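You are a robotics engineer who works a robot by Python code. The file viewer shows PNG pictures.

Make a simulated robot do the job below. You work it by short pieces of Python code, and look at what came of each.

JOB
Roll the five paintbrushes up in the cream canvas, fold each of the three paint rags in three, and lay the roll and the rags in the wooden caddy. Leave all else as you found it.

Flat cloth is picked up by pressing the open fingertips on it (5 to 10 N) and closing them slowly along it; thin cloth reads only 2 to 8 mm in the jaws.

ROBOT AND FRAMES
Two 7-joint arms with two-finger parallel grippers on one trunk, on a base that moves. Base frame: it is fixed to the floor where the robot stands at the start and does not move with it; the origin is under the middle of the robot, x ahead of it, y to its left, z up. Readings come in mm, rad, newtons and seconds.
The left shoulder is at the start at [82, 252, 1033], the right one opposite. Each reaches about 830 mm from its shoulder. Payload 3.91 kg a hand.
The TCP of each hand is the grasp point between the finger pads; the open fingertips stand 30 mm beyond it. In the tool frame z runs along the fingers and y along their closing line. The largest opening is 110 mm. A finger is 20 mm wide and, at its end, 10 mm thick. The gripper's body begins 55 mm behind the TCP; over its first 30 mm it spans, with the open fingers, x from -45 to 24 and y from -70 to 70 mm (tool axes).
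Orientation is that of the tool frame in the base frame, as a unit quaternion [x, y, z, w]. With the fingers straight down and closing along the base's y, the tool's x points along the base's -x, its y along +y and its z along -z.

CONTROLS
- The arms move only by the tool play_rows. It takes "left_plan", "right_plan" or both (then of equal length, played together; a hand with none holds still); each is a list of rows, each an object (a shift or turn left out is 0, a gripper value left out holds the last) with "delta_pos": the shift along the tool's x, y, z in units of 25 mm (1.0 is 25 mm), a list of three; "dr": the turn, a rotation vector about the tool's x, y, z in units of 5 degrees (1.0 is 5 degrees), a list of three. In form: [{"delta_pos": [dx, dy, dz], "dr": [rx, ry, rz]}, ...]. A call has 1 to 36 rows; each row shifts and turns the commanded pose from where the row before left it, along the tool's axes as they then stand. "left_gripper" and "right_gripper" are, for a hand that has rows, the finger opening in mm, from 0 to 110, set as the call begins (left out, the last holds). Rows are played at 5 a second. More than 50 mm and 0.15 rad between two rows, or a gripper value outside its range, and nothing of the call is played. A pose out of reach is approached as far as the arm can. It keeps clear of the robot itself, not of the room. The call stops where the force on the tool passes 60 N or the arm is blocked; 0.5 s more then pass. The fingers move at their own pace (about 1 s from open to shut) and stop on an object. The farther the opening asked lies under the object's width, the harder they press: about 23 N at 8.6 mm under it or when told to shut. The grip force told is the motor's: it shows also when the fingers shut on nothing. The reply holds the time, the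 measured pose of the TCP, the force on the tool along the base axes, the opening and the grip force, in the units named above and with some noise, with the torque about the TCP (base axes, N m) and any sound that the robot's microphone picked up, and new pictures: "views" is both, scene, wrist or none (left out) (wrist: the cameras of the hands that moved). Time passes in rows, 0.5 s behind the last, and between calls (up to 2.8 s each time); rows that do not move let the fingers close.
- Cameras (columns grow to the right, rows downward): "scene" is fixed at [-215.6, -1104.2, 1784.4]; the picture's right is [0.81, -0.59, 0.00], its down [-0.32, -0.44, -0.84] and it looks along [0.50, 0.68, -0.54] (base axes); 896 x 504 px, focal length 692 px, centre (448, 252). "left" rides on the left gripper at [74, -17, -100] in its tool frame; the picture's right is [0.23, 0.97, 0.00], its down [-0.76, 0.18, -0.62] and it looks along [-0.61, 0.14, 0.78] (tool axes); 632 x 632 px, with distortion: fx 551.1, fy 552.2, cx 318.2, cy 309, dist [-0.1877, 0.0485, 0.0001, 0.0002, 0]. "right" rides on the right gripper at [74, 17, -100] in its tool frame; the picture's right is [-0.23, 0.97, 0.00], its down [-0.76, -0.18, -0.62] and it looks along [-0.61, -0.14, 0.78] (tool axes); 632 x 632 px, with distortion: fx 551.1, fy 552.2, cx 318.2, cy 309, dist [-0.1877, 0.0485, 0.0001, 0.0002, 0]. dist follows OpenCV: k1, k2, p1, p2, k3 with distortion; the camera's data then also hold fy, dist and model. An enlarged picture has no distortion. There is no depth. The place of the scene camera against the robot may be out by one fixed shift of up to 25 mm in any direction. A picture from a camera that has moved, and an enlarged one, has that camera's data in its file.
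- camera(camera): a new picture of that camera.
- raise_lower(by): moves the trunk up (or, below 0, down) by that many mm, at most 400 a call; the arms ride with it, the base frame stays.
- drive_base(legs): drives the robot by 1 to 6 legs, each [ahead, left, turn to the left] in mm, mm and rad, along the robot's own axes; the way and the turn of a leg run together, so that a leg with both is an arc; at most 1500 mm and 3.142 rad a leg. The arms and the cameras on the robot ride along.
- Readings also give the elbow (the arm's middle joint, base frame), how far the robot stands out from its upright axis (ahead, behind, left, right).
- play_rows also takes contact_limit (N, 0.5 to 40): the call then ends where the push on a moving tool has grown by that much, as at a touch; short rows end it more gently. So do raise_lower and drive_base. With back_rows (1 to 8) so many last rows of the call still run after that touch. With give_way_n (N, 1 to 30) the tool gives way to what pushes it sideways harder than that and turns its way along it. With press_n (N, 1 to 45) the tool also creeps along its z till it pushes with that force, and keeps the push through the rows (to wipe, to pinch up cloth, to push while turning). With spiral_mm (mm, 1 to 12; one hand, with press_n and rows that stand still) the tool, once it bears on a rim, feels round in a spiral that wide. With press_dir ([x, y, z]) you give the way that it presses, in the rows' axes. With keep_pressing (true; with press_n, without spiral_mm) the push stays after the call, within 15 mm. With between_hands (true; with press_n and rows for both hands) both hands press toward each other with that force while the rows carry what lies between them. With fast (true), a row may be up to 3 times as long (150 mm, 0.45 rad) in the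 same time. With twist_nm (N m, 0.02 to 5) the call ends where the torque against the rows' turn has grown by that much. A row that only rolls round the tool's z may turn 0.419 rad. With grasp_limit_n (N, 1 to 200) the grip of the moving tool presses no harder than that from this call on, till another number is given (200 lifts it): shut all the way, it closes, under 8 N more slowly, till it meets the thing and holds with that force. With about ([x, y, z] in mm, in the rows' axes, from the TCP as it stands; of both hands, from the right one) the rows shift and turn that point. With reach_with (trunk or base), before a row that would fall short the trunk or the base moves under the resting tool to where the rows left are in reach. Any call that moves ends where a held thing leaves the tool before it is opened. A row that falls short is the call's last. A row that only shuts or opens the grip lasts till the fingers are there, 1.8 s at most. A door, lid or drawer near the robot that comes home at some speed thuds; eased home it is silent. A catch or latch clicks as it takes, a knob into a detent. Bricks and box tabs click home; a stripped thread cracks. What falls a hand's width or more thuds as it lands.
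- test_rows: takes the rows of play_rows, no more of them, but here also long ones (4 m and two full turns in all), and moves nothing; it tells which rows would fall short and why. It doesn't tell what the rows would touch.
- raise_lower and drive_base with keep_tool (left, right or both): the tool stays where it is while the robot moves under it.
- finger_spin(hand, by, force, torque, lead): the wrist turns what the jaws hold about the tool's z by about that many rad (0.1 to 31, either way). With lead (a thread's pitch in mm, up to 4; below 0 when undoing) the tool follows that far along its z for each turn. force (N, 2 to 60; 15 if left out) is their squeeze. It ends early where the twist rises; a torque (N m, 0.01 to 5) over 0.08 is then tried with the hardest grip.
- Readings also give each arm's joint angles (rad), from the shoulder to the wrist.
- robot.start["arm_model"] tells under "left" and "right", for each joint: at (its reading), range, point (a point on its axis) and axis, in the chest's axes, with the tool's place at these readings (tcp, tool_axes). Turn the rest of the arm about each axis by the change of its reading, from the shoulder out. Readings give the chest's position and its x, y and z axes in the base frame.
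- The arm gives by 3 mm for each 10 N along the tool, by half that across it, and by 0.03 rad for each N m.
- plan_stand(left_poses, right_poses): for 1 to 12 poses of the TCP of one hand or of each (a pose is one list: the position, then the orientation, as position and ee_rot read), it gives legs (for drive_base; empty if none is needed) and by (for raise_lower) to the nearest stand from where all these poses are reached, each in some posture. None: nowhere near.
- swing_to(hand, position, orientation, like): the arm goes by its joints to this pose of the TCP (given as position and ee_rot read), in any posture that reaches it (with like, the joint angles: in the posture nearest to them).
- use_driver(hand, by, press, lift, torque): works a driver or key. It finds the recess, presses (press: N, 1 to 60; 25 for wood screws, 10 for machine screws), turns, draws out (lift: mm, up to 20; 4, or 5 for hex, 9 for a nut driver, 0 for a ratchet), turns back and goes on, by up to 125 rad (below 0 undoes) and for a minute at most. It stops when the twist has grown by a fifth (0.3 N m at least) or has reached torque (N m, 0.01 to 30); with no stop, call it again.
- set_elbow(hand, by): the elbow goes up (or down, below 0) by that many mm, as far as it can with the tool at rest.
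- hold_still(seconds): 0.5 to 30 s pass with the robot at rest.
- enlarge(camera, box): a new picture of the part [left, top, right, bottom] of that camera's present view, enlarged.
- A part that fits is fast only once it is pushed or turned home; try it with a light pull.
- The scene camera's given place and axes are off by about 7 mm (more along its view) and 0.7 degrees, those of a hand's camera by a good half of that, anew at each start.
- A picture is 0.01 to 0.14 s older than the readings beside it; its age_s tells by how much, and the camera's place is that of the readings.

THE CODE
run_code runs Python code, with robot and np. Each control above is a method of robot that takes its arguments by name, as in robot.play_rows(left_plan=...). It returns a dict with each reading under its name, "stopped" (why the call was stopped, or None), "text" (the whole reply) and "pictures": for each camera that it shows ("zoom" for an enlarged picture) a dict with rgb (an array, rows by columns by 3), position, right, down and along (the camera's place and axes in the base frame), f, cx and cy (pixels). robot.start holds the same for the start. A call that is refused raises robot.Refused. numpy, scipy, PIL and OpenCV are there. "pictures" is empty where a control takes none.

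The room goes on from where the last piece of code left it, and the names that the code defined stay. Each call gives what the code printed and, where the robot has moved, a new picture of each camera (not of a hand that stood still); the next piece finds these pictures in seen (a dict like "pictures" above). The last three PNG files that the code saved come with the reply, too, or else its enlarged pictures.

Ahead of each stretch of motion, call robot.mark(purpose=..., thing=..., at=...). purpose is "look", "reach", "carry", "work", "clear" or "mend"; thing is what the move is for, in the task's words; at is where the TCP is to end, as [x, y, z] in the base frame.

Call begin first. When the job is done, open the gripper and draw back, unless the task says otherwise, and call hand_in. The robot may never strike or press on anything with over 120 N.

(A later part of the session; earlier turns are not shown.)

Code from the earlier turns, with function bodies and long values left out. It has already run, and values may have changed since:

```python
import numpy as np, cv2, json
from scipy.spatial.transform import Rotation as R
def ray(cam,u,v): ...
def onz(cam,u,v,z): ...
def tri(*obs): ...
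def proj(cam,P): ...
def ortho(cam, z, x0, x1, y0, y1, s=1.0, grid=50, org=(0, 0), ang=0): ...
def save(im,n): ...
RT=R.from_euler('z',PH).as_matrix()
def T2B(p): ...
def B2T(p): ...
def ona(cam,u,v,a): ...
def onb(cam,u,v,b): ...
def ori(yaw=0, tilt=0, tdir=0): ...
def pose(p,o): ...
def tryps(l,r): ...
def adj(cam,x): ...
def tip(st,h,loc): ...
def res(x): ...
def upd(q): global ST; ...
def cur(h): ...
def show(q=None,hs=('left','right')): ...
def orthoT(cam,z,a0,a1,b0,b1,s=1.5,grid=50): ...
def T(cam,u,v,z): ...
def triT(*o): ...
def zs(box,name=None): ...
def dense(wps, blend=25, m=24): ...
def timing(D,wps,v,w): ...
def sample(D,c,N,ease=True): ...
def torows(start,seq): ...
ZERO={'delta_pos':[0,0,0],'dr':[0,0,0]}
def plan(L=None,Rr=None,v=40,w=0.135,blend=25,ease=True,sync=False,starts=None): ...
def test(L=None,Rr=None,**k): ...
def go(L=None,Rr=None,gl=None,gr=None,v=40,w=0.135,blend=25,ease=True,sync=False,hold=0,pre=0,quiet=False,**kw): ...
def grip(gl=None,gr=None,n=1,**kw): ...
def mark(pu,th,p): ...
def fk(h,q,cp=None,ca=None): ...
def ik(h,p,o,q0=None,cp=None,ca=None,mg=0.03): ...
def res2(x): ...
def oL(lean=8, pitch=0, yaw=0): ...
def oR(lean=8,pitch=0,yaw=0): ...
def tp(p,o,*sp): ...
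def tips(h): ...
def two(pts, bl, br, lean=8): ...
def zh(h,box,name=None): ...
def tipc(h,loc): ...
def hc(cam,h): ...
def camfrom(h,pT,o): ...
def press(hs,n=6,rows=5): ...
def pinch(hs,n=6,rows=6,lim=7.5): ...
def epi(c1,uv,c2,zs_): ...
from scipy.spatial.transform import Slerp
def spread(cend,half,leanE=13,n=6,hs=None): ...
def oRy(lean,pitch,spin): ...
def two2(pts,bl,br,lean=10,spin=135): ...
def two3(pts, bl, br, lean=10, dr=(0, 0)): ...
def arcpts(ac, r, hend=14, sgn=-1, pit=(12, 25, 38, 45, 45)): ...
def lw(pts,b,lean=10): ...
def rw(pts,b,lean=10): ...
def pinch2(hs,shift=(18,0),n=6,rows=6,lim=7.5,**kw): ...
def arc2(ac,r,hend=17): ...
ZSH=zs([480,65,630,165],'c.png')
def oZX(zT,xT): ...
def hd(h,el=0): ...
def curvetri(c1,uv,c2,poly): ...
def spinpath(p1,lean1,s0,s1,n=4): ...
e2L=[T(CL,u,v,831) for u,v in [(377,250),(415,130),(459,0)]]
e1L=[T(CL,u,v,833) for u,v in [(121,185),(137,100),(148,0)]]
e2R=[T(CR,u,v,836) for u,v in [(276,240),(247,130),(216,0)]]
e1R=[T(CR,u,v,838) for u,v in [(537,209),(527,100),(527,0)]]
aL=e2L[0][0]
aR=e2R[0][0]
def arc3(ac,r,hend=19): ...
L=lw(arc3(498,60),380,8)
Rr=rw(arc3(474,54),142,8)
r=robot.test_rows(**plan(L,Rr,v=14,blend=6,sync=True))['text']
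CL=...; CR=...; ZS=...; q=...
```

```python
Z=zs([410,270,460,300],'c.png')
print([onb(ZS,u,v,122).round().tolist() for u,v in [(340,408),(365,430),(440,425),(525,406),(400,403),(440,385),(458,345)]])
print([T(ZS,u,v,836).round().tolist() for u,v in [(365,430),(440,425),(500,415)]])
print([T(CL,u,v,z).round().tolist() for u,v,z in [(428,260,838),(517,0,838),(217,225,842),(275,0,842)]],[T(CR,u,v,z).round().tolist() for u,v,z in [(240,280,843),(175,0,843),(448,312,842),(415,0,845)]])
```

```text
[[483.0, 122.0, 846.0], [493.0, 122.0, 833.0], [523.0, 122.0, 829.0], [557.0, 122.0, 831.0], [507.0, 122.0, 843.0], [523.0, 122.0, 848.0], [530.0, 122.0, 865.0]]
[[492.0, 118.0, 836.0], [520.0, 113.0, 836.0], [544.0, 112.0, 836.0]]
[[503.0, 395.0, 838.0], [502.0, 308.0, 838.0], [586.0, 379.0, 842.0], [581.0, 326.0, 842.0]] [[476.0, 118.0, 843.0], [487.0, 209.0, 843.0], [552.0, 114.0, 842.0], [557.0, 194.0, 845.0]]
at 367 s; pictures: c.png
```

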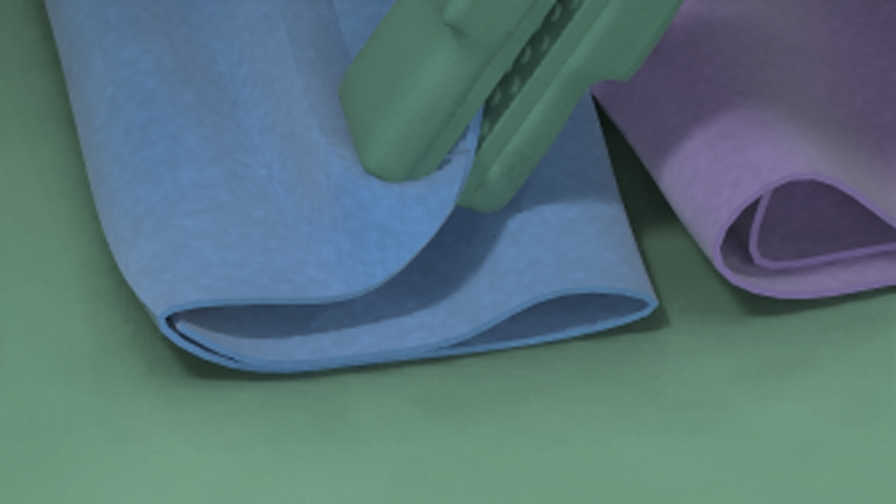

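```python
tl,tr=tips('left'),tips('right')
L=lw([(tl[0]+4,21,-30),(tl[0]+15,27,-26),(tl[0]+32,36,-16),(tl[0]+25,100,0)],380,8);Rr=rw([(tr[0]+4,21,-30),(tr[0]+15,26,-26),(tr[0]+32,36,-16),(tr[0]+25,100,0)],142,8)
mark('clear','blue rag',L[-1][0])
q=go(L,Rr,gl=24,gr=24,sync=True,v=16,blend=8,pre=1,hold=0,views='wrist')
CL=hc(q['pictures']['left'],'left');CR=hc(q['pictures']['right'],'right')
ZS=zs([380,210,500,305],'b.png')
ZBr=zs([492,70,592,125],'c.png')
```

```text
left T [580.5 384.5 960.4] z [0.0, -0.14, -0.99] x [-0.01, -0.99, 0.14] F [ 0.5  0.4 -0.2] w 23.5 gf 0.0 elb [ 396.  658. 1171.] q [2.039, 0.744, -1.672, 1.773, -1.48, 1.374, -0.562]
right T [549.  137.4 965.9] z [0.01, 0.14, -0.99] x [-0.0, 0.99, 0.14] F [ 0.3 -0.  -0.5] w 23.5 gf 0.2 elb [ 436. -161. 1246.] q [2.302, 0.422, -1.981, 1.796, -1.309, 1.108, -0.307]
at 370 s; pictures: scene, right, left, b.png, c.png
```

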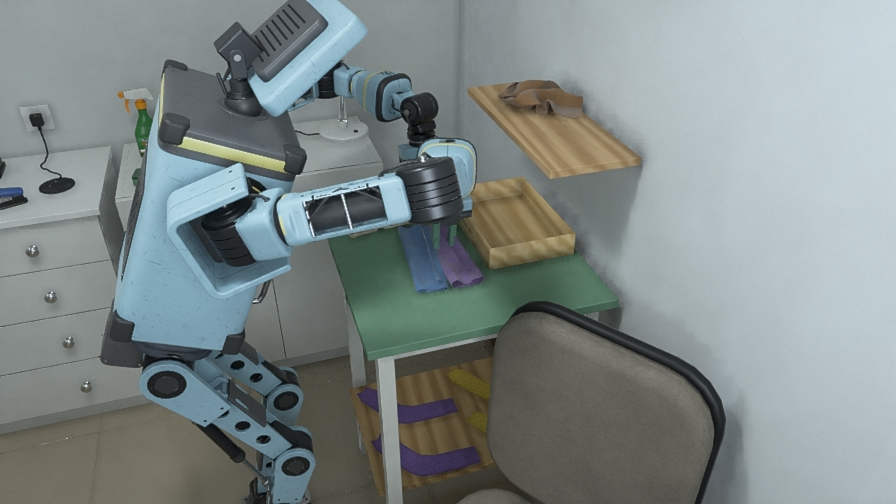

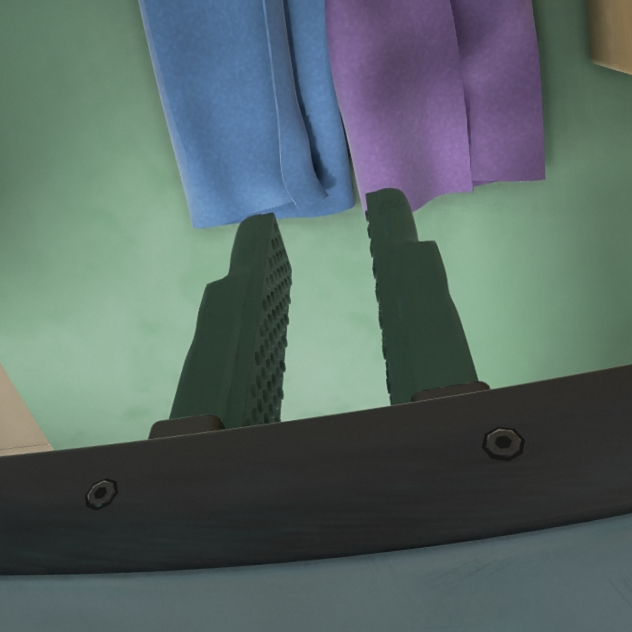

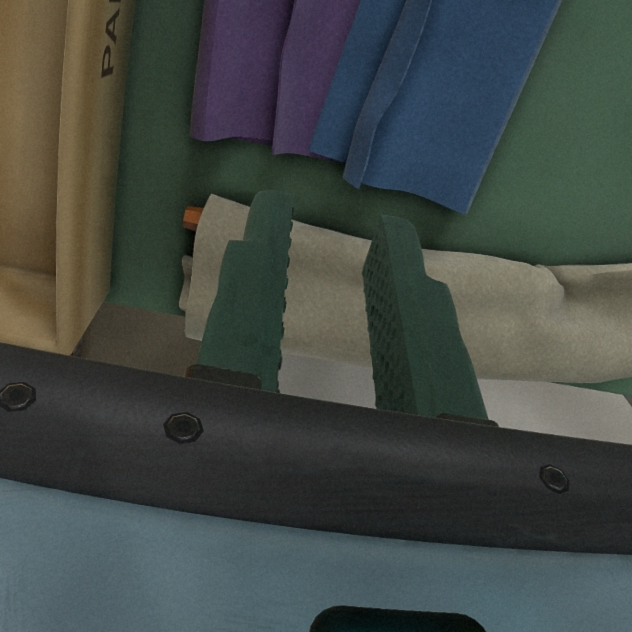

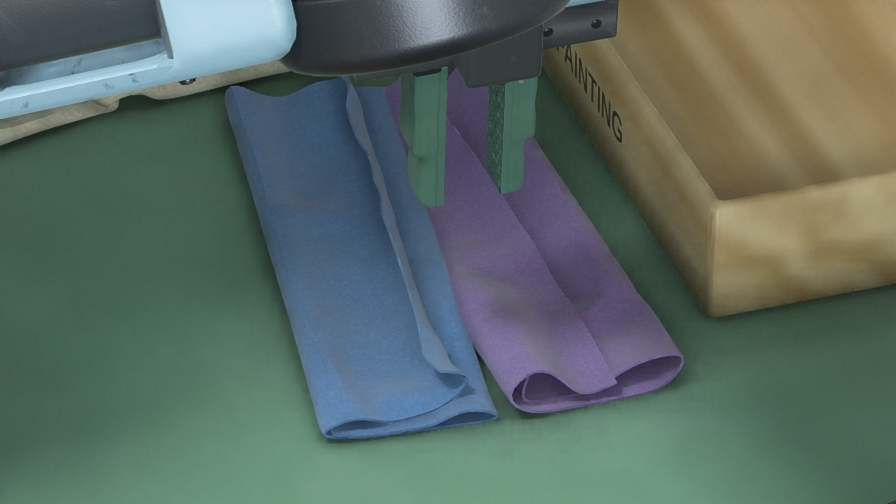

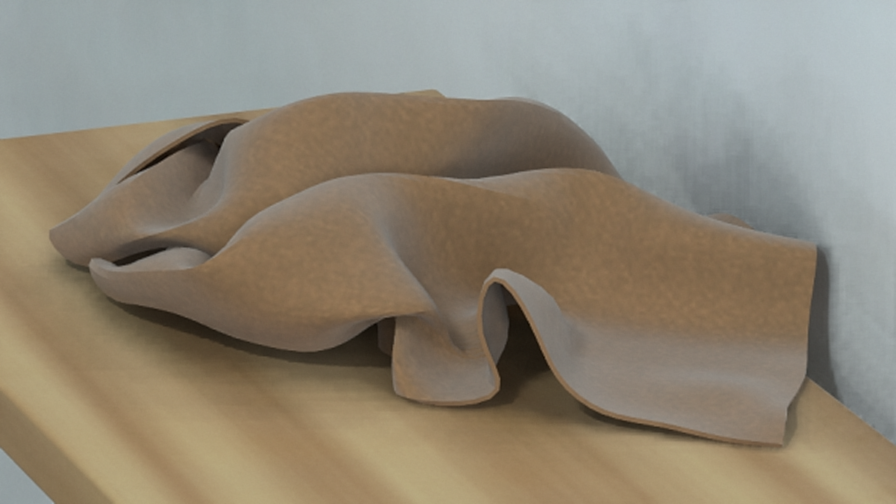

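```python
ZL=hc(zh('left',[290,0,500,210],'a.png'),'left')
ZR=hc(zh('right',[170,20,390,240],'b.png'),'right')
Z=zs([405,255,465,300],'c.png')
```

```text
at 370 s; pictures: a.png, b.png, c.png
```

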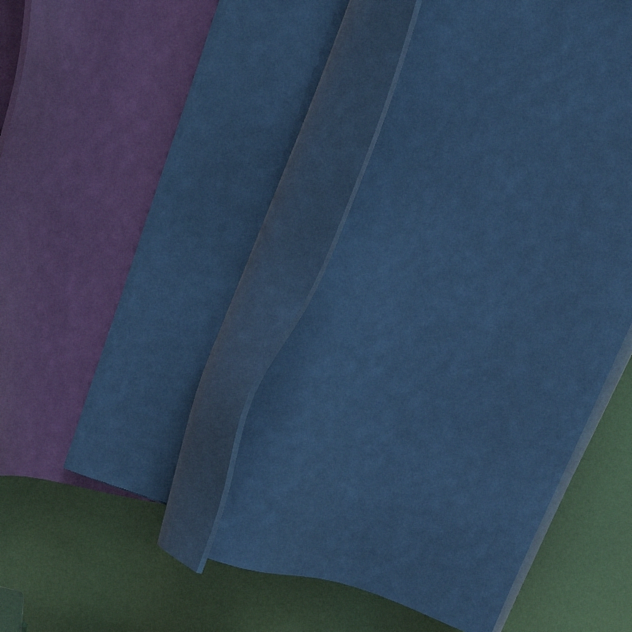

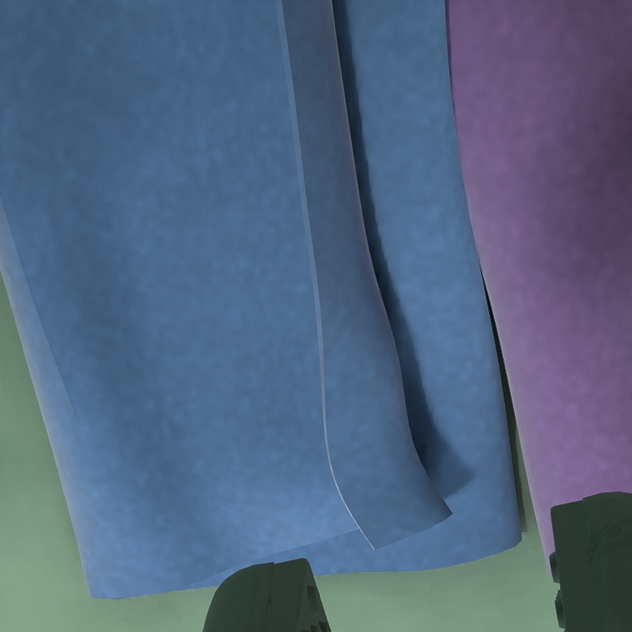

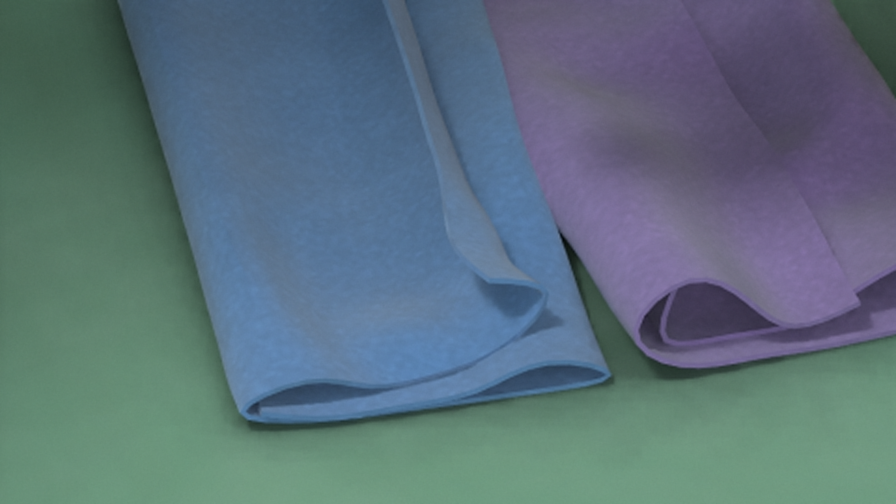

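```python
eL=[T(ZL,u,v,846) for u,v in [(203,572),(250,400),(320,280),(418,0)]];eR=[T(ZR,u,v,851) for u,v in [(373,548),(328,450),(315,250),(280,0)]]
print(np.array(eL),np.array(eR),sep='\n')
bl,br=352,152
al=np.interp(bl,np.array(eL)[::-1,1],np.array(eL)[::-1,0])-20;ar=np.interp(br,np.array(eR)[:,1],np.array(eR)[:,0])-20
print(al,ar)
L=lw([(al,45,0),(al,9,0)],bl,10);Rr=rw([(ar,45,0),(ar,9,0)],br,10)
mark('work','blue rag: smooth the hem',L[-1][0])
q=go(L,Rr,gl=13,gr=13,sync=True,v=18,blend=12,quiet=True)
press(['left','right'],3,3)
q=upd(robot.play_rows(left_plan=[ZERO]*4,right_plan=[ZERO]*4,left_gripper=70,right_gripper=70,press_n=2,views='wrist'));show(q)
Z=zs([380,210,500,305],'c.png')
```

```text
[[561.5 390.8 846. ]
 [561.3 364.3 846. ]
 [556.  346.3 846. ]
 [553.4 311.2 846. ]]
[[530.9 120.9 851. ]
 [527.9 138.  851. ]
 [533.7 166.9 851. ]
 [537.5 198.7 851. ]]
537.6783333333333 510.70968858131494
left T [537.4 356.5 864.1] z [-0.0, -0.17, -0.99] x [-0.0, -0.99, 0.17] F [0.8 1.1 3. ] w 12.6 gf 0.1 elb [ 397.  653. 1128.] q [1.883, 0.724, -1.773, 1.876, -1.662, 1.178, -0.417]
right T [510.6 148.  868.1] z [-0.01, 0.17, -0.98] x [-0.0, 0.98, 0.17] F [ 0.9 -0.2  3.4] w 12.9 gf 0.2 elb [ 449. -150. 1201.] q [2.161, 0.379, -2.107, 1.871, -1.52, 0.904, -0.143]
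[array([537.4, 351.4, 834.5]), array([510.5, 153.2, 838.6])]
left T [536.5 355.6 865.1] z [0.0, -0.17, -0.98] x [-0.01, -0.98, 0.17] F [-1.1 -1.2  2.6] w 70.0 gf 0.0 elb [ 396.  653. 1128.] q [1.885, 0.726, -1.772, 1.883, -1.667, 1.176, -0.415]
right T [510.  148.9 868.1] z [-0.01, 0.17, -0.98] x [0.0, 0.98, 0.17] F [1.7 1.7 1.8] w 70.0 gf 0.0 elb [ 449. -150. 1201.] q [2.159, 0.379, -2.105, 1.871, -1.52, 0.902, -0.14]
at 375 s; pictures: scene, right, left, c.png
```

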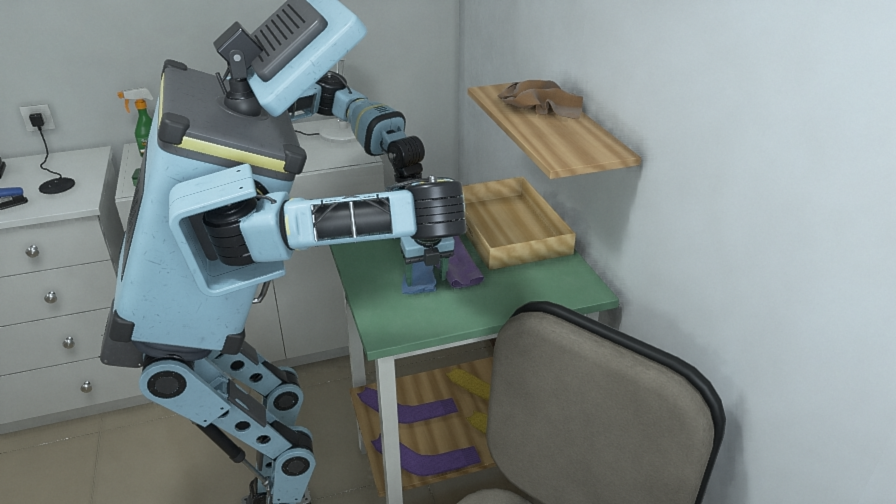

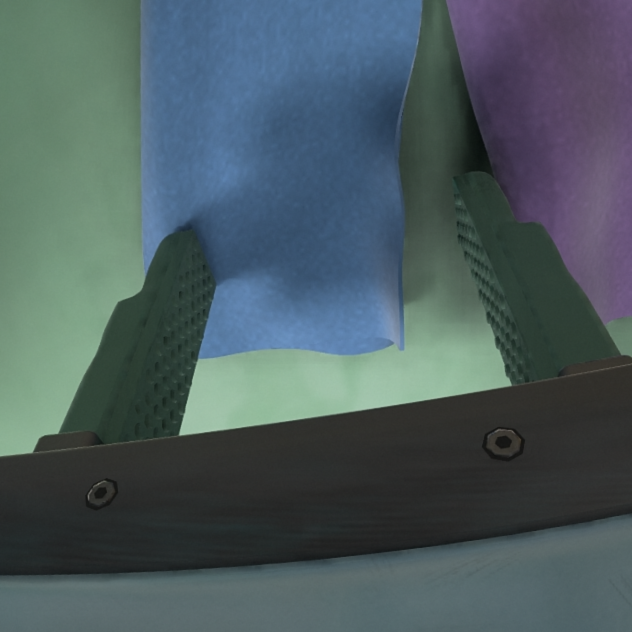

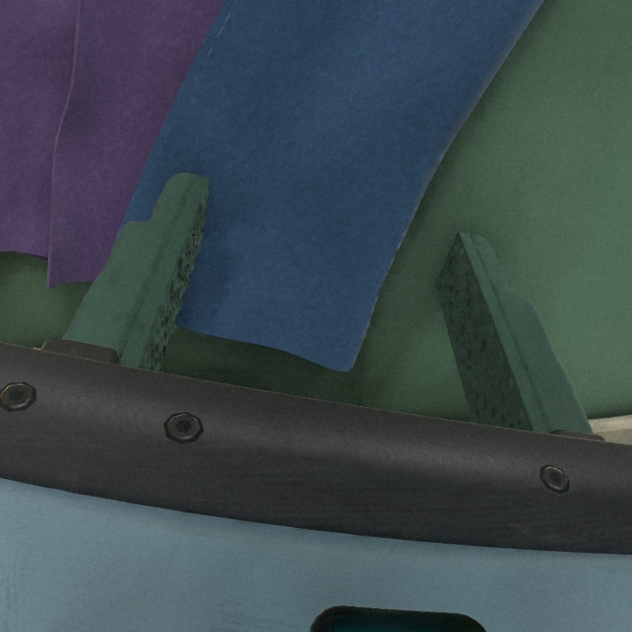

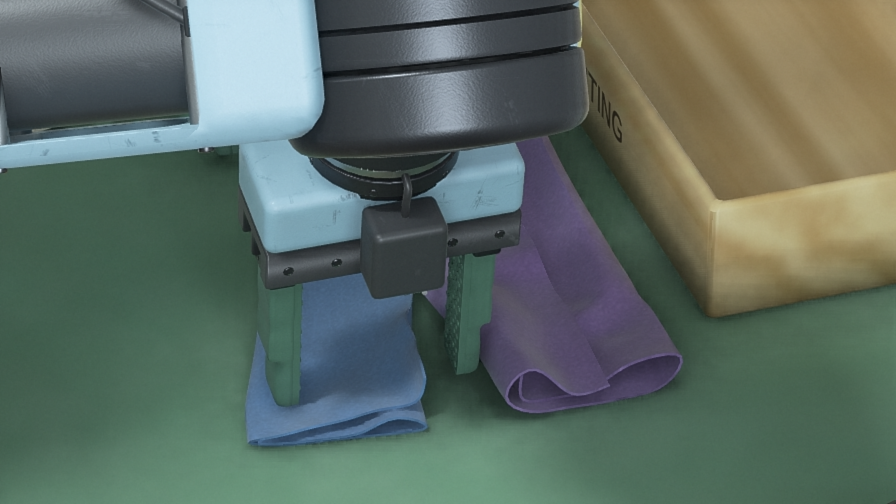

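```python
tl,tr=tips('left'),tips('right')
L=[tp(tl+[-4,0,-0.3],oL(10,0)),tp(tl+[-14,0,-0.6],oL(10,-1))]
Rr=[tp([tr[0]-2.7+2,tr[1],tr[2]+15.0],oR(10,20)),tp([tr[0]-2.7+33,tr[1],tr[2]+15.0],oR(10,20))]
mark('work','blue rag: slide straight',Rr[-1][0])
q=go(L,Rr,sync=True,v=10,blend=3,press_n=2,views='wrist')
Z=zs([380,210,500,305],'b.png')
tl,tr=tips('left'),tips('right')
mark('clear','blue rag',tl+[0,0,90])
q=go([tp(tl+[0,0,70],oL(10,5))],[tp(tr+[-5,0,60],oR(10,15))],sync=True,v=25,gl=30,gr=70,quiet=True) if False else go([tp(tl+[0,0,70],oL(10,5))],[tp(tr+[-5,0,60],oR(10,15))],sync=True,v=25,views='wrist')
CL=hc(q['pictures']['left'],'left');CR=hc(q['pictures']['right'],'right')
ZS=zs([380,210,500,305],'c.png')
```

```text
left T [524.6 356.9 866. ] z [-0.01, -0.17, -0.98] x [0.01, -0.98, 0.17] F [1.5 0.2 2.6] w 70.4 gf 0.9 elb [ 393.  658. 1128.] q [1.883, 0.744, -1.772, 1.923, -1.669, 1.183, -0.379]
right T [528.9 147.1 882.7] z [0.34, 0.18, -0.92] x [-0.06, 0.98, 0.16] F [-0.4 -0.1  0.2] w 70.4 gf 0.1 elb [ 446. -149. 1219.] q [2.222, 0.377, -2.164, 2.044, -2.059, 0.906, 0.271]
left T [521.5 356.8 934.3] z [0.07, -0.18, -0.98] x [-0.01, -0.98, 0.17] F [ 0.4  0.6 -0.2] w 70.4 gf 0.0 elb [ 385.  671. 1159.] q [1.986, 0.794, -1.703, 2.044, -1.649, 1.262, -0.321]
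right T [525.4 148.2 943.7] z [0.26, 0.17, -0.95] x [-0.04, 0.99, 0.17] F [ 0.   0.2 -0.4] w 70.4 gf 0.2 elb [ 433. -158. 1260.] q [2.346, 0.408, -2.093, 2.049, -1.749, 0.932, 0.099]
at 379 s; pictures: scene, right, left, b.png, c.png
```

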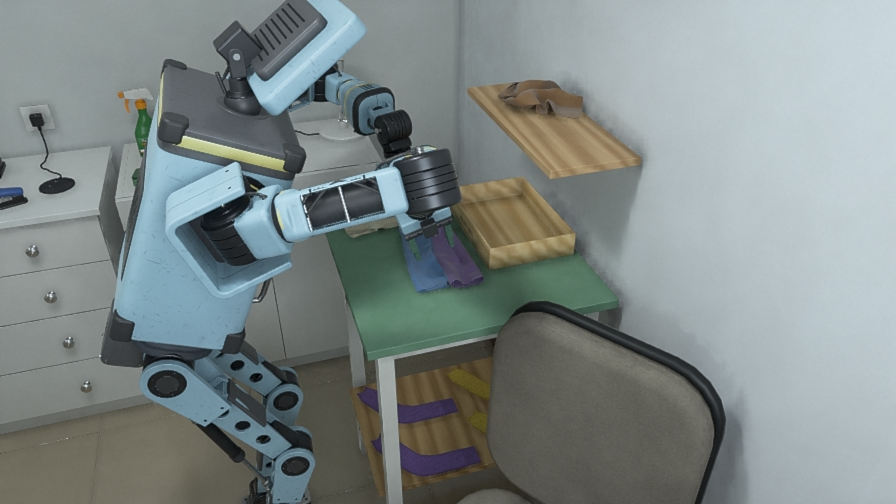

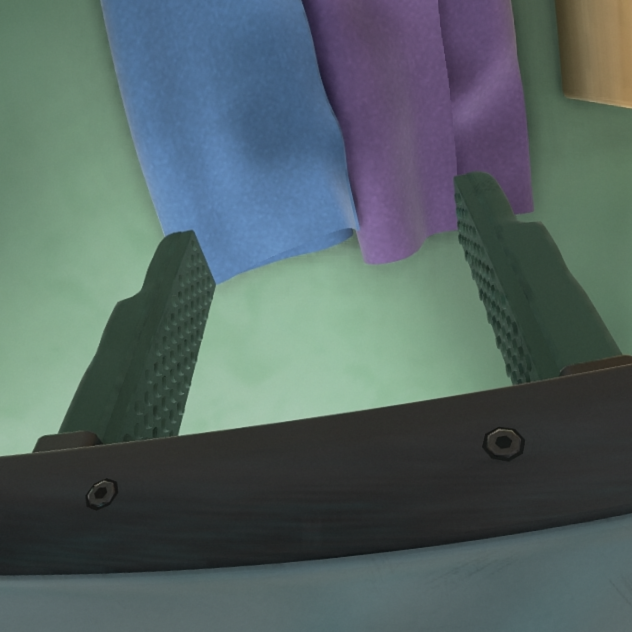

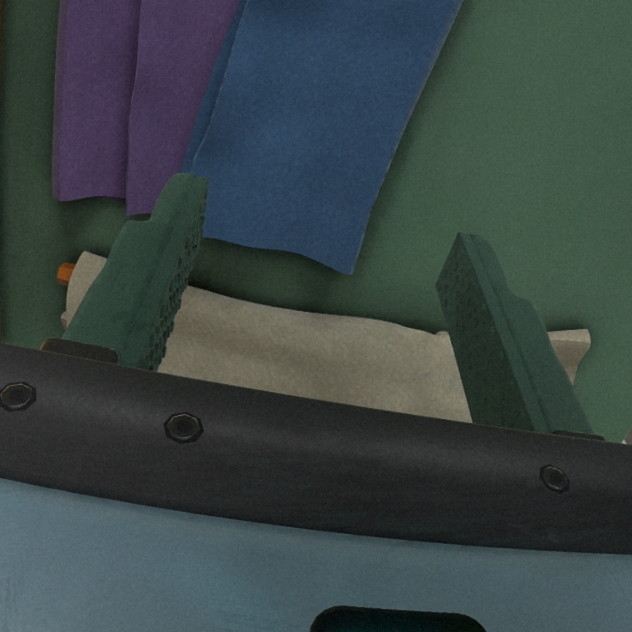

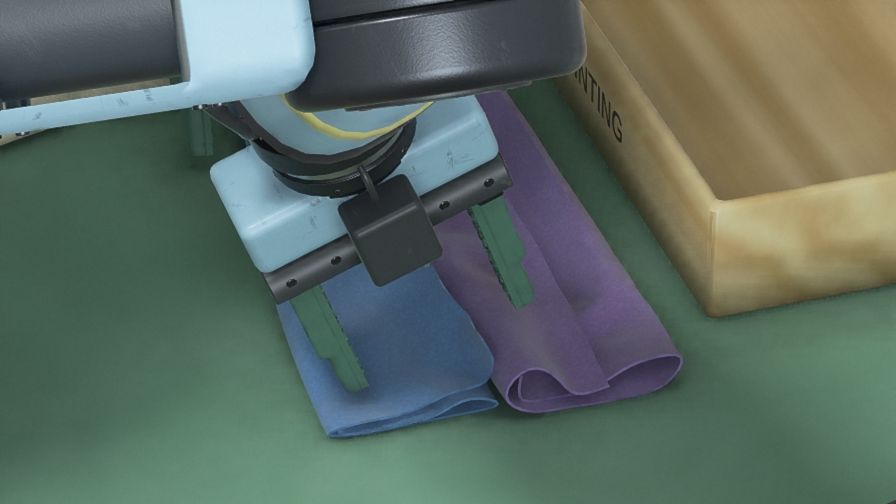

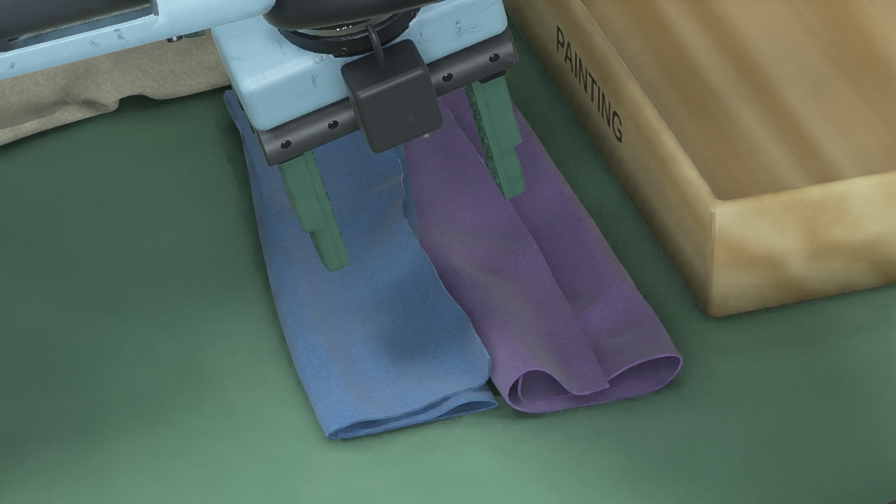

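```python
pts=np.array([T2B(p) for p in [(750,345,1190),(755,320,1190),(880,185,1170),(800,250,1170),(900,420,1180),(830,320,1215)]])
for pB,oB in [((660,300,1290),oL(5,58,-12)),((660,270,1300),oL(5,58,-15)),((660,330,1300),oZX(hd(-10,-15),[0,0,1])),((680,330,1290),oZX(hd(-10,-10),[0,0,1]))]:
    pB=np.array(pB,float)
    print(proj(camfrom('left',pB,oB),pts).round().tolist())
    test([(np.array([570,350,1120.]),Slerp([0,1],R.concatenate([cur('left')[1],oB]))(0.45)),(pB,oB)])
```

```text
[[379.0, 291.0], [380.0, 238.0], [303.0, -33.0], [373.0, 82.0], [245.0, 312.0], [258.0, 203.0]]
every row is in reach
[[389.0, 355.0], [388.0, 306.0], [305.0, 38.0], [376.0, 154.0], [259.0, 364.0], [271.0, 269.0]]
every row is in reach
[[224.0, 284.0], [275.0, 278.0], [448.0, 170.0], [382.0, 246.0], [108.0, 105.0], [275.0, 141.0]]
every row is in reach
[[221.0, 329.0], [277.0, 323.0], [451.0, 209.0], [388.0, 288.0], [98.0, 142.0], [274.0, 177.0]]
every row is in reach
at 379 s; pictures: scene
```

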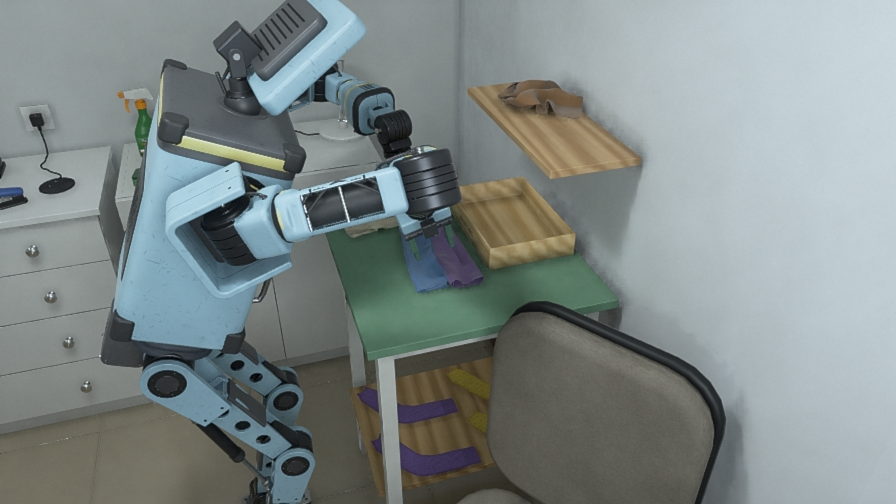

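```python
oB=oZX(hd(-8,-22),[0,0,1]);pB=np.array([650,325,1292.])
print(proj(camfrom('left',pB,oB),pts).round().tolist())
L=[(np.array([560,350,1130.]),Slerp([0,1],R.concatenate([cur('left')[1],oB]))(0.5)),(pB,oB)]
Rr=[(np.array([510,135,1010.]),oR(45,5,0)),(np.array([500,110,1050.]),oR(80,0,10))]
r=robot.test_rows(**plan(L,Rr,blend=50))['text'];print(r)
if 'every row' in r:
    mark('reach','brown rag corner',[750,330,1190])
    q=go(L,Rr,gl=40,gr=34,blend=50,hold=1,views='wrist')
    CL=hc(q['pictures']['left'],'left')
    ZL=hc(zh('left',[80,0,500,300],'b.png'),'left')
    ZBr=zs([492,70,592,125],'c.png')
```

```text
[[228.0, 220.0], [281.0, 216.0], [469.0, 112.0], [395.0, 188.0], [121.0, 34.0], [287.0, 75.0]]
every row is in reach
left T [ 648.8  323.7 1292.7] z [0.92, -0.13, -0.37] x [0.37, -0.05, 0.93] F [ 0.9  1.5 -0.1] w 40.5 gf 0.2 elb [ 392.  631. 1273.] q [2.367, 0.648, -1.388, 1.943, -2.238, 1.374, 1.201]
right T [ 500.5  109.3 1049.9] z [-0.17, 0.97, -0.17] x [-0.03, 0.17, 0.98] F [ 0.4  0.3 -1.4] w 34.3 gf 0.0 elb [ 332. -308. 1094.] q [1.63, 0.972, -1.365, 1.944, -0.452, 0.805, -1.419]
at 382 s; pictures: scene, right, left, b.png, c.png
```

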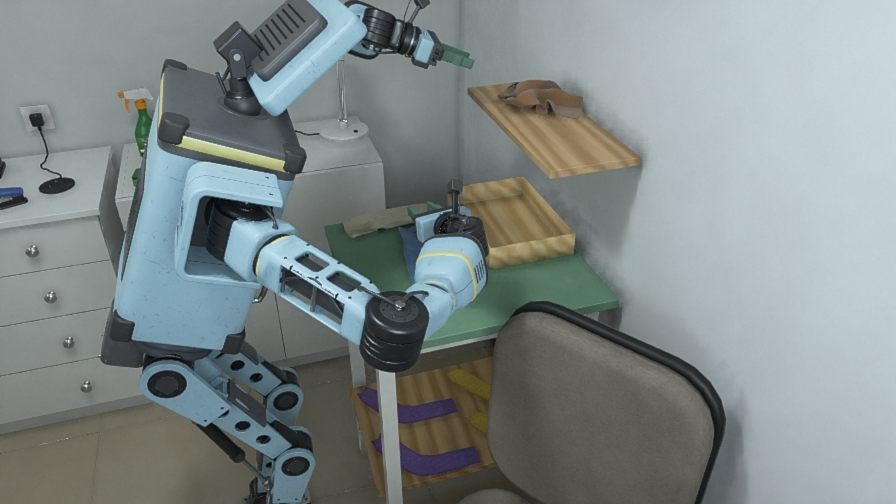

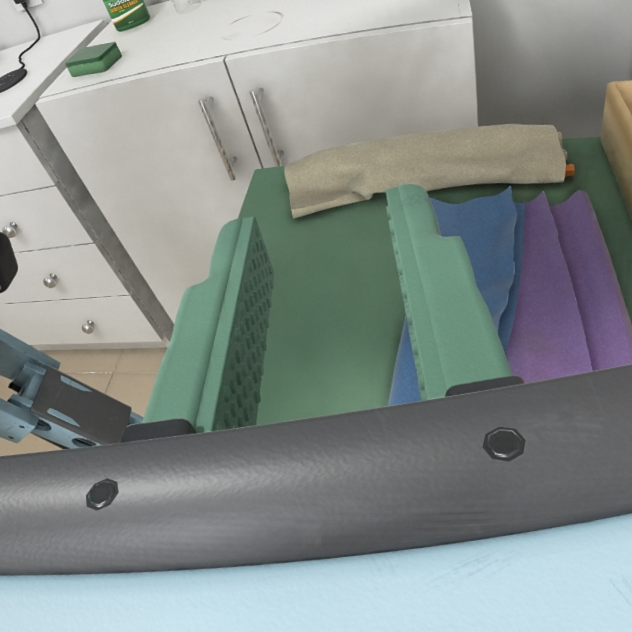

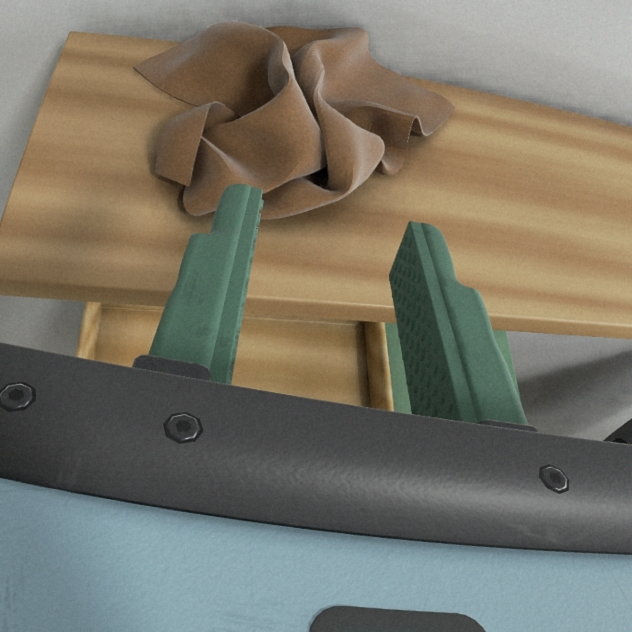

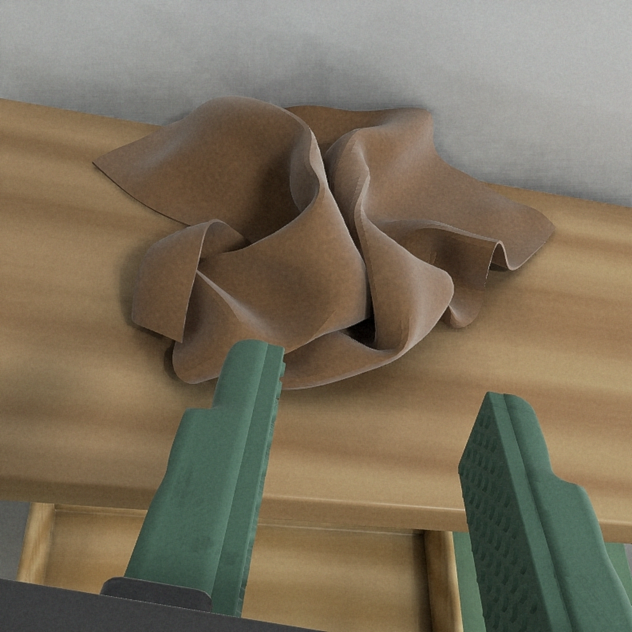

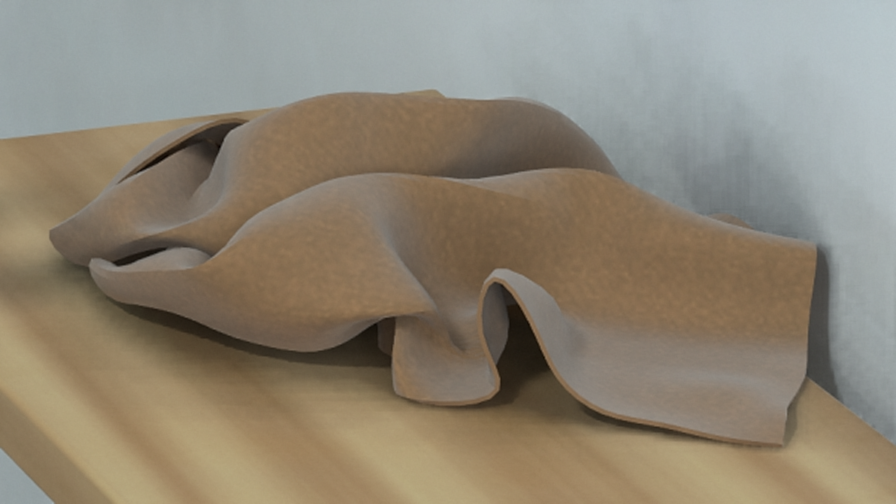

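```python
ZL2=hc(zh('left',[135,85,275,225],'a.png'),'left')
ZB2=zs([496,76,536,104],'b.png')
print(triT((ZL,182,341),(ZBr,118,182)),triT((ZL,213,222),(ZBr,225,118)))
print(triT((ZL,553,228),(ZBr,783,443)),T(ZL,93,162,1168))
```

```text
(array([ 771.8,  363.7, 1191.9]), [4.0, 4.0]) (array([ 801.7,  355.7, 1212.5]), [1.0, 1.0])
(array([ 883.4,  194.6, 1171.5]), [2.9, 2.9]) [ 882.3  408.7 1168. ]
at 382 s; pictures: a.png, b.png
```

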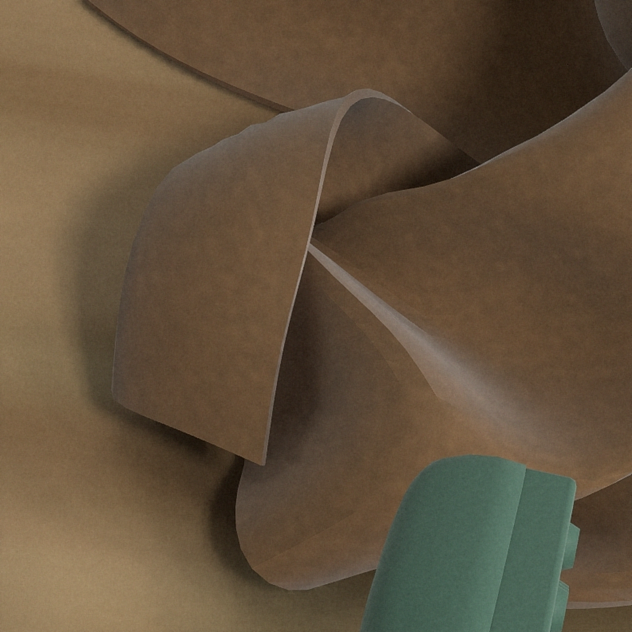

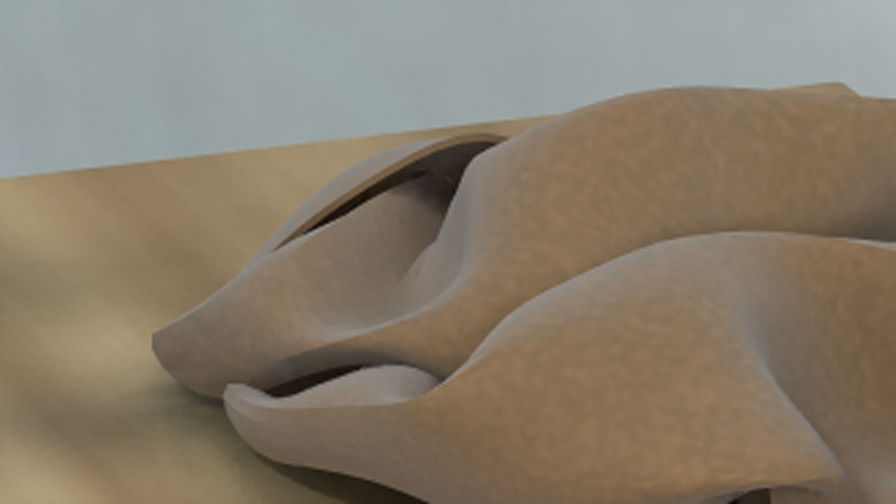

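```python
oG=oZX(hd(-6,-48),[0,0,1]);M=RT.T@oG.as_matrix()
G=np.array([778,372,1192.])
pre=G-85*M[:,2]
r=robot.test_rows(**plan([(pre,oG),(G-28*M[:,2],oG)]))['text'];print(r)
q=go([(pre,oG)],gl=44,v=30,hold=1,views='wrist')
ZL3=hc(zh('left',[230,50,450,270],'b.png'),'left')
```

```text
every row is in reach
left T [ 721.5  378.5 1255.1] z [0.67, -0.07, -0.74] x [0.74, -0.08, 0.67] F [0.8 1.  0. ] w 44.2 gf 0.1 elb [ 409.  604. 1270.] q [2.337, 0.553, -1.386, 1.433, -1.848, 1.449, 0.77]
at 383 s; pictures: scene, left, b.png
```

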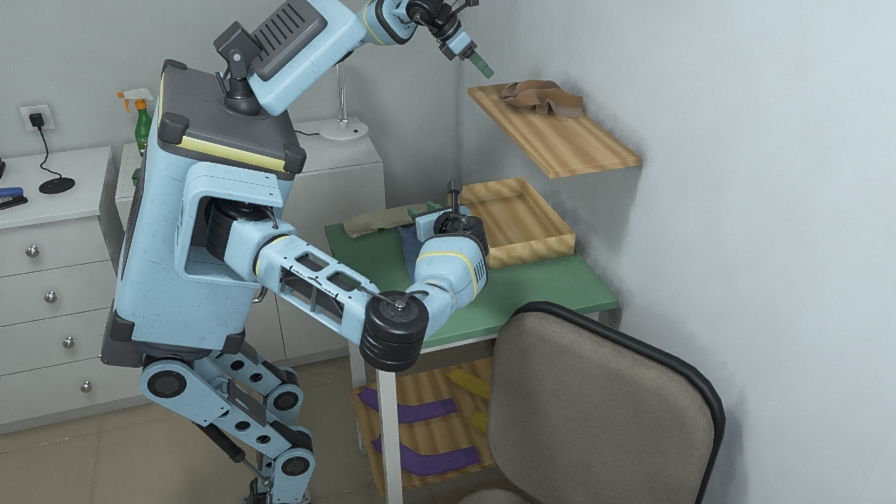

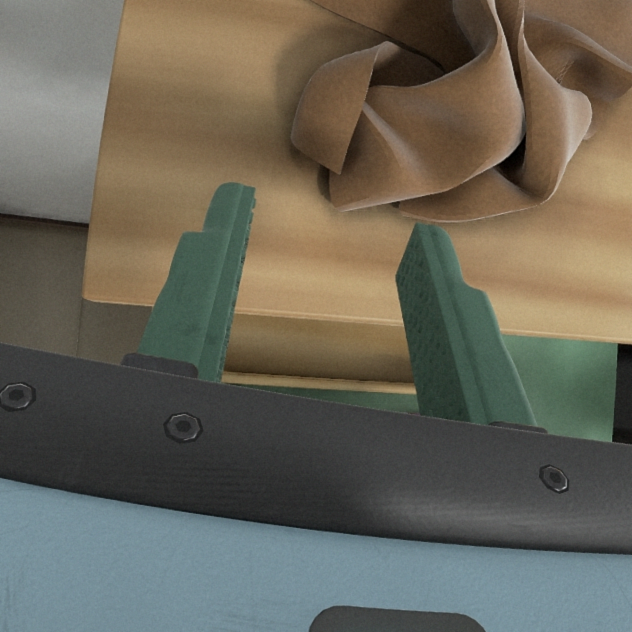

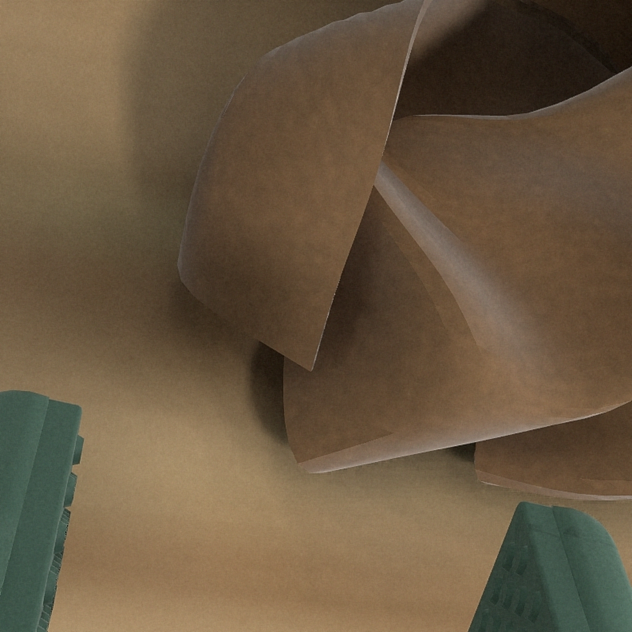

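```python
p,o=cur('left');M=RT.T@o.as_matrix()
def rep(n,P): print(n,P,'tool',((P-p)@M).round(1))
C,r=triT((ZL2,265,465),(ZL3,313,370));rep('corner',C);print(r)
P,r=triT((ZL2,113,398),(ZL3,178,268));rep('hem2 bend',P);print(r)
h1=[(313,370),(333,300),(355,240),(378,175),(400,90),(425,0)]
for uv in [(276,395),(290,315),(310,240),(330,150)]:
    P,w=curvetri(ZL2,uv,ZL3,h1);rep('hem1',P)
P,r=triT((ZL2,290,590),(ZL3,305,470));rep('fold tip',P);print(r)
for uv in [(330,262),(380,310),(430,365)]:
    P,w=curvetri(ZL2,uv,ZL3,[(378,165),(420,220),(465,280),(510,350),(540,390)]);rep('fold ridge',P)
for uv in [(242,470),(236,520)]:
    P,w=curvetri(ZL2,uv,ZL3,[(283,350),(284,400),(290,440),(300,465)]);rep('fold left',P)
```

```text
corner [ 775.8  365.5 1179.7] tool [-9.7  7.5 93. ]
[1.2, 1.2]
hem2 bend [ 790.7  384.7 1172.1] tool [ -5.5 -13.2 107.3]
[1.1, 1.1]
hem1 [ 787.5  363.9 1179.9] tool [ -0.9   7.8 100.8]
hem1 [ 793.2  362.6 1187.7] tool [ 8.7  8.5 99. ]
hem1 [ 801.9  360.8 1191.7] tool [ 17.9   9.3 102. ]
hem1 [ 812.8  359.1 1196. ] tool [ 29.    9.8 106.2]
fold tip [ 764.7  363.  1169.6] tool [-24.5  11.2  93.2]
[2.4, 2.4]
fold ridge [ 789.1  358.  1200.9] tool [14.9 13.4 86.8]
fold ridge [ 782.6  352.  1200.9] tool [10.6 20.1 82.8]
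fold ridge [ 774.7  346.2 1201.3] tool [ 5.6 26.7 77.6]
fold left [ 780.5  368.7 1172.8] tool [-11.2   3.8 101.1]
fold left [ 782.5  368.4 1161.8] tool [-17.1   4.  110.6]
at 383 s; pictures: none, as the robot has not moved
```

```python
CL3=hc(q['pictures']['left'],'left')
save(np.vstack([cv2.resize(CL['rgb'][270:350,250:410],None,fx=5,fy=5,interpolation=cv2.INTER_CUBIC),cv2.resize(CL3['rgb'][280:360,250:410],None,fx=5,fy=5,interpolation=cv2.INTER_CUBIC)]),'a.png')
# scene + close view
print(triT((ZL3,305,470),(ZB2,153,340)),triT((ZL2,290,590),(ZB2,153,340)))
sc=[(275,250),(310,220),(350,193),(400,163),(450,142),(485,135)]
for uv in [(313,370),(333,300),(355,240),(378,175),(400,90)]:
    P,w=curvetri(ZL3,uv,ZB2,[(200,318),(240,282)]+sc);rep('hem1 scene '+str(w),P)
```

```text
(array([ 759.4,  367.5, 1180.9]), [1.5, 1.5]) (array([ 755. ,  360.3, 1183.5]), [0.1, 0.1])
hem1 scene [245. 277.] [ 772.4  368.  1188.5] tool [-6.5  5.3 84.1]
hem1 scene [294. 234.] [ 779.6  367.  1194.8] tool [ 3.1  5.5 84.3]
hem1 scene [340. 200.] [ 785.7  365.6 1199.8] tool [11.1  6.2 84.8]
hem1 scene [388. 170.] [ 792.4  364.  1204.1] tool [19.   7.1 86.2]
hem1 scene [448. 143.] [ 801.4  362.7 1207.9] tool [28.3  7.4 89.5]
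at 383 s; pictures: a.png
```

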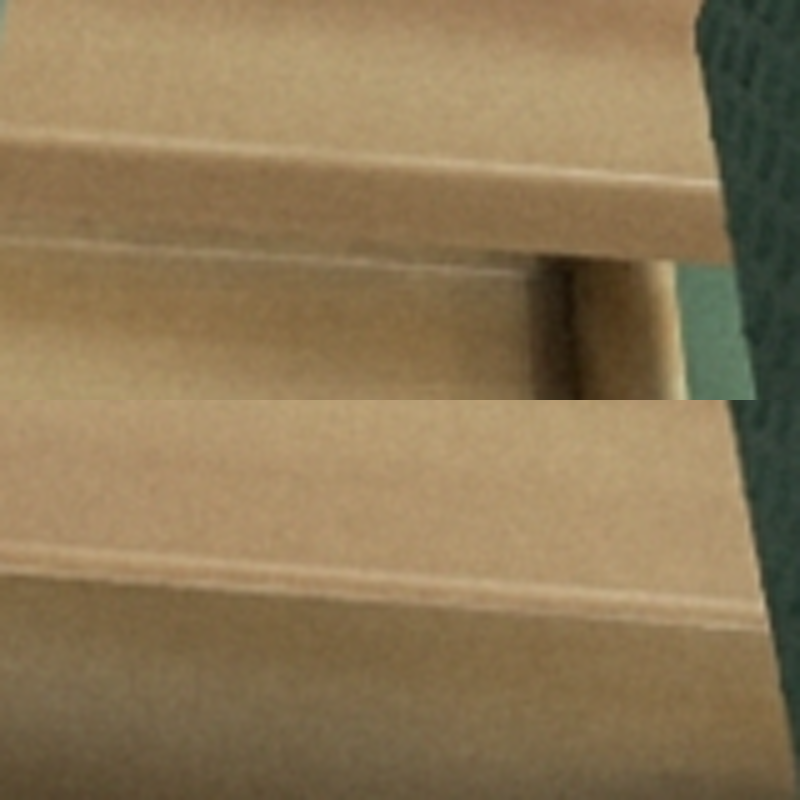

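```python
e1=[(250+u/5,270+v/5) for u,v in [(0,137),(360,160),(720,183)]];e2=[(250+u/5,280+(v-400)/5) for u,v in [(0,550),(380,578),(760,607)]]
for uv in e1:
    P,w=curvetri(CL,uv,CL3,[(120,300.7)]+e2+[(600,334)]);print(P,w)
print(T(CL3,85,297,1165),T(CL3,85,297,1160), triT((CL3,85,297),(ZSH,8,115)))
```

```text
[ 722.5  331.4 1164.8] [412. 322.]
[ 722.9  295.3 1163.2] [491. 327.]
[ 723.1  256.7 1163. ] [570. 332.]
[ 723.1  460.  1165. ] [ 723.4  461.4 1160. ] (array([ 719.4,  459.3, 1172. ]), [3.5, 3.5])
at 383 s; pictures: none, as the robot has not moved
```

```python
oG2=o*R.from_euler('x',-25,degrees=True);M2=RT.T@oG2.as_matrix();print((M.T@M2).round(2))
tipG=p+M2@np.array([1.5,-46.5,90.])
print(tipG,[ (tipG+M2@np.array([x,y,0])).round(1).tolist() for x,y in [(-10,-28),(-10,18),(10,18)]])
L=[tp(tipG-30*M2[:,2],oG2),tp(tipG,oG2,8)]
r=robot.test_rows(**plan(L,None,v=25,blend=8))['text'];print(r)
if 'every row' in r:
    mark('reach','brown rag corner',L[-1][0])
    q=go(L[:1],gl=36,v=25,quiet=True)
    q=go(L[1:],v=8,contact_limit=4,hold=1,views='wrist')
    ZL4=hc(zh('left',[200,100,460,360],'b.png'),'left')
    Z=zs([485,65,545,110],'c.png')
```

```text
[[ 1.    0.   -0.  ]
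 [ 0.    0.91  0.42]
 [-0.   -0.42  0.91]]
[ 790.76  375.55 1181.27] [[794.0, 400.8, 1165.9], [776.6, 360.7, 1180.1], [791.3, 359.0, 1193.5]]
every row is in reach
STOPPED: stopped in row 6 (left hand): the force on the tool changed by as much as was asked; the commanded pose now lies on the row's line, as far along as the tool got
left T [ 772.3  392.  1203.5] z [0.56, -0.48, -0.67] x [0.73, -0.08, 0.68] F [ 0.3 -0.4  0.4] w 36.0 gf 0.0 elb [ 418.  618. 1205.] q [2.1, 0.6, -1.208, 1.208, -1.557, 1.166, 0.328]
at 387 s; pictures: scene, left, b.png, c.png
```

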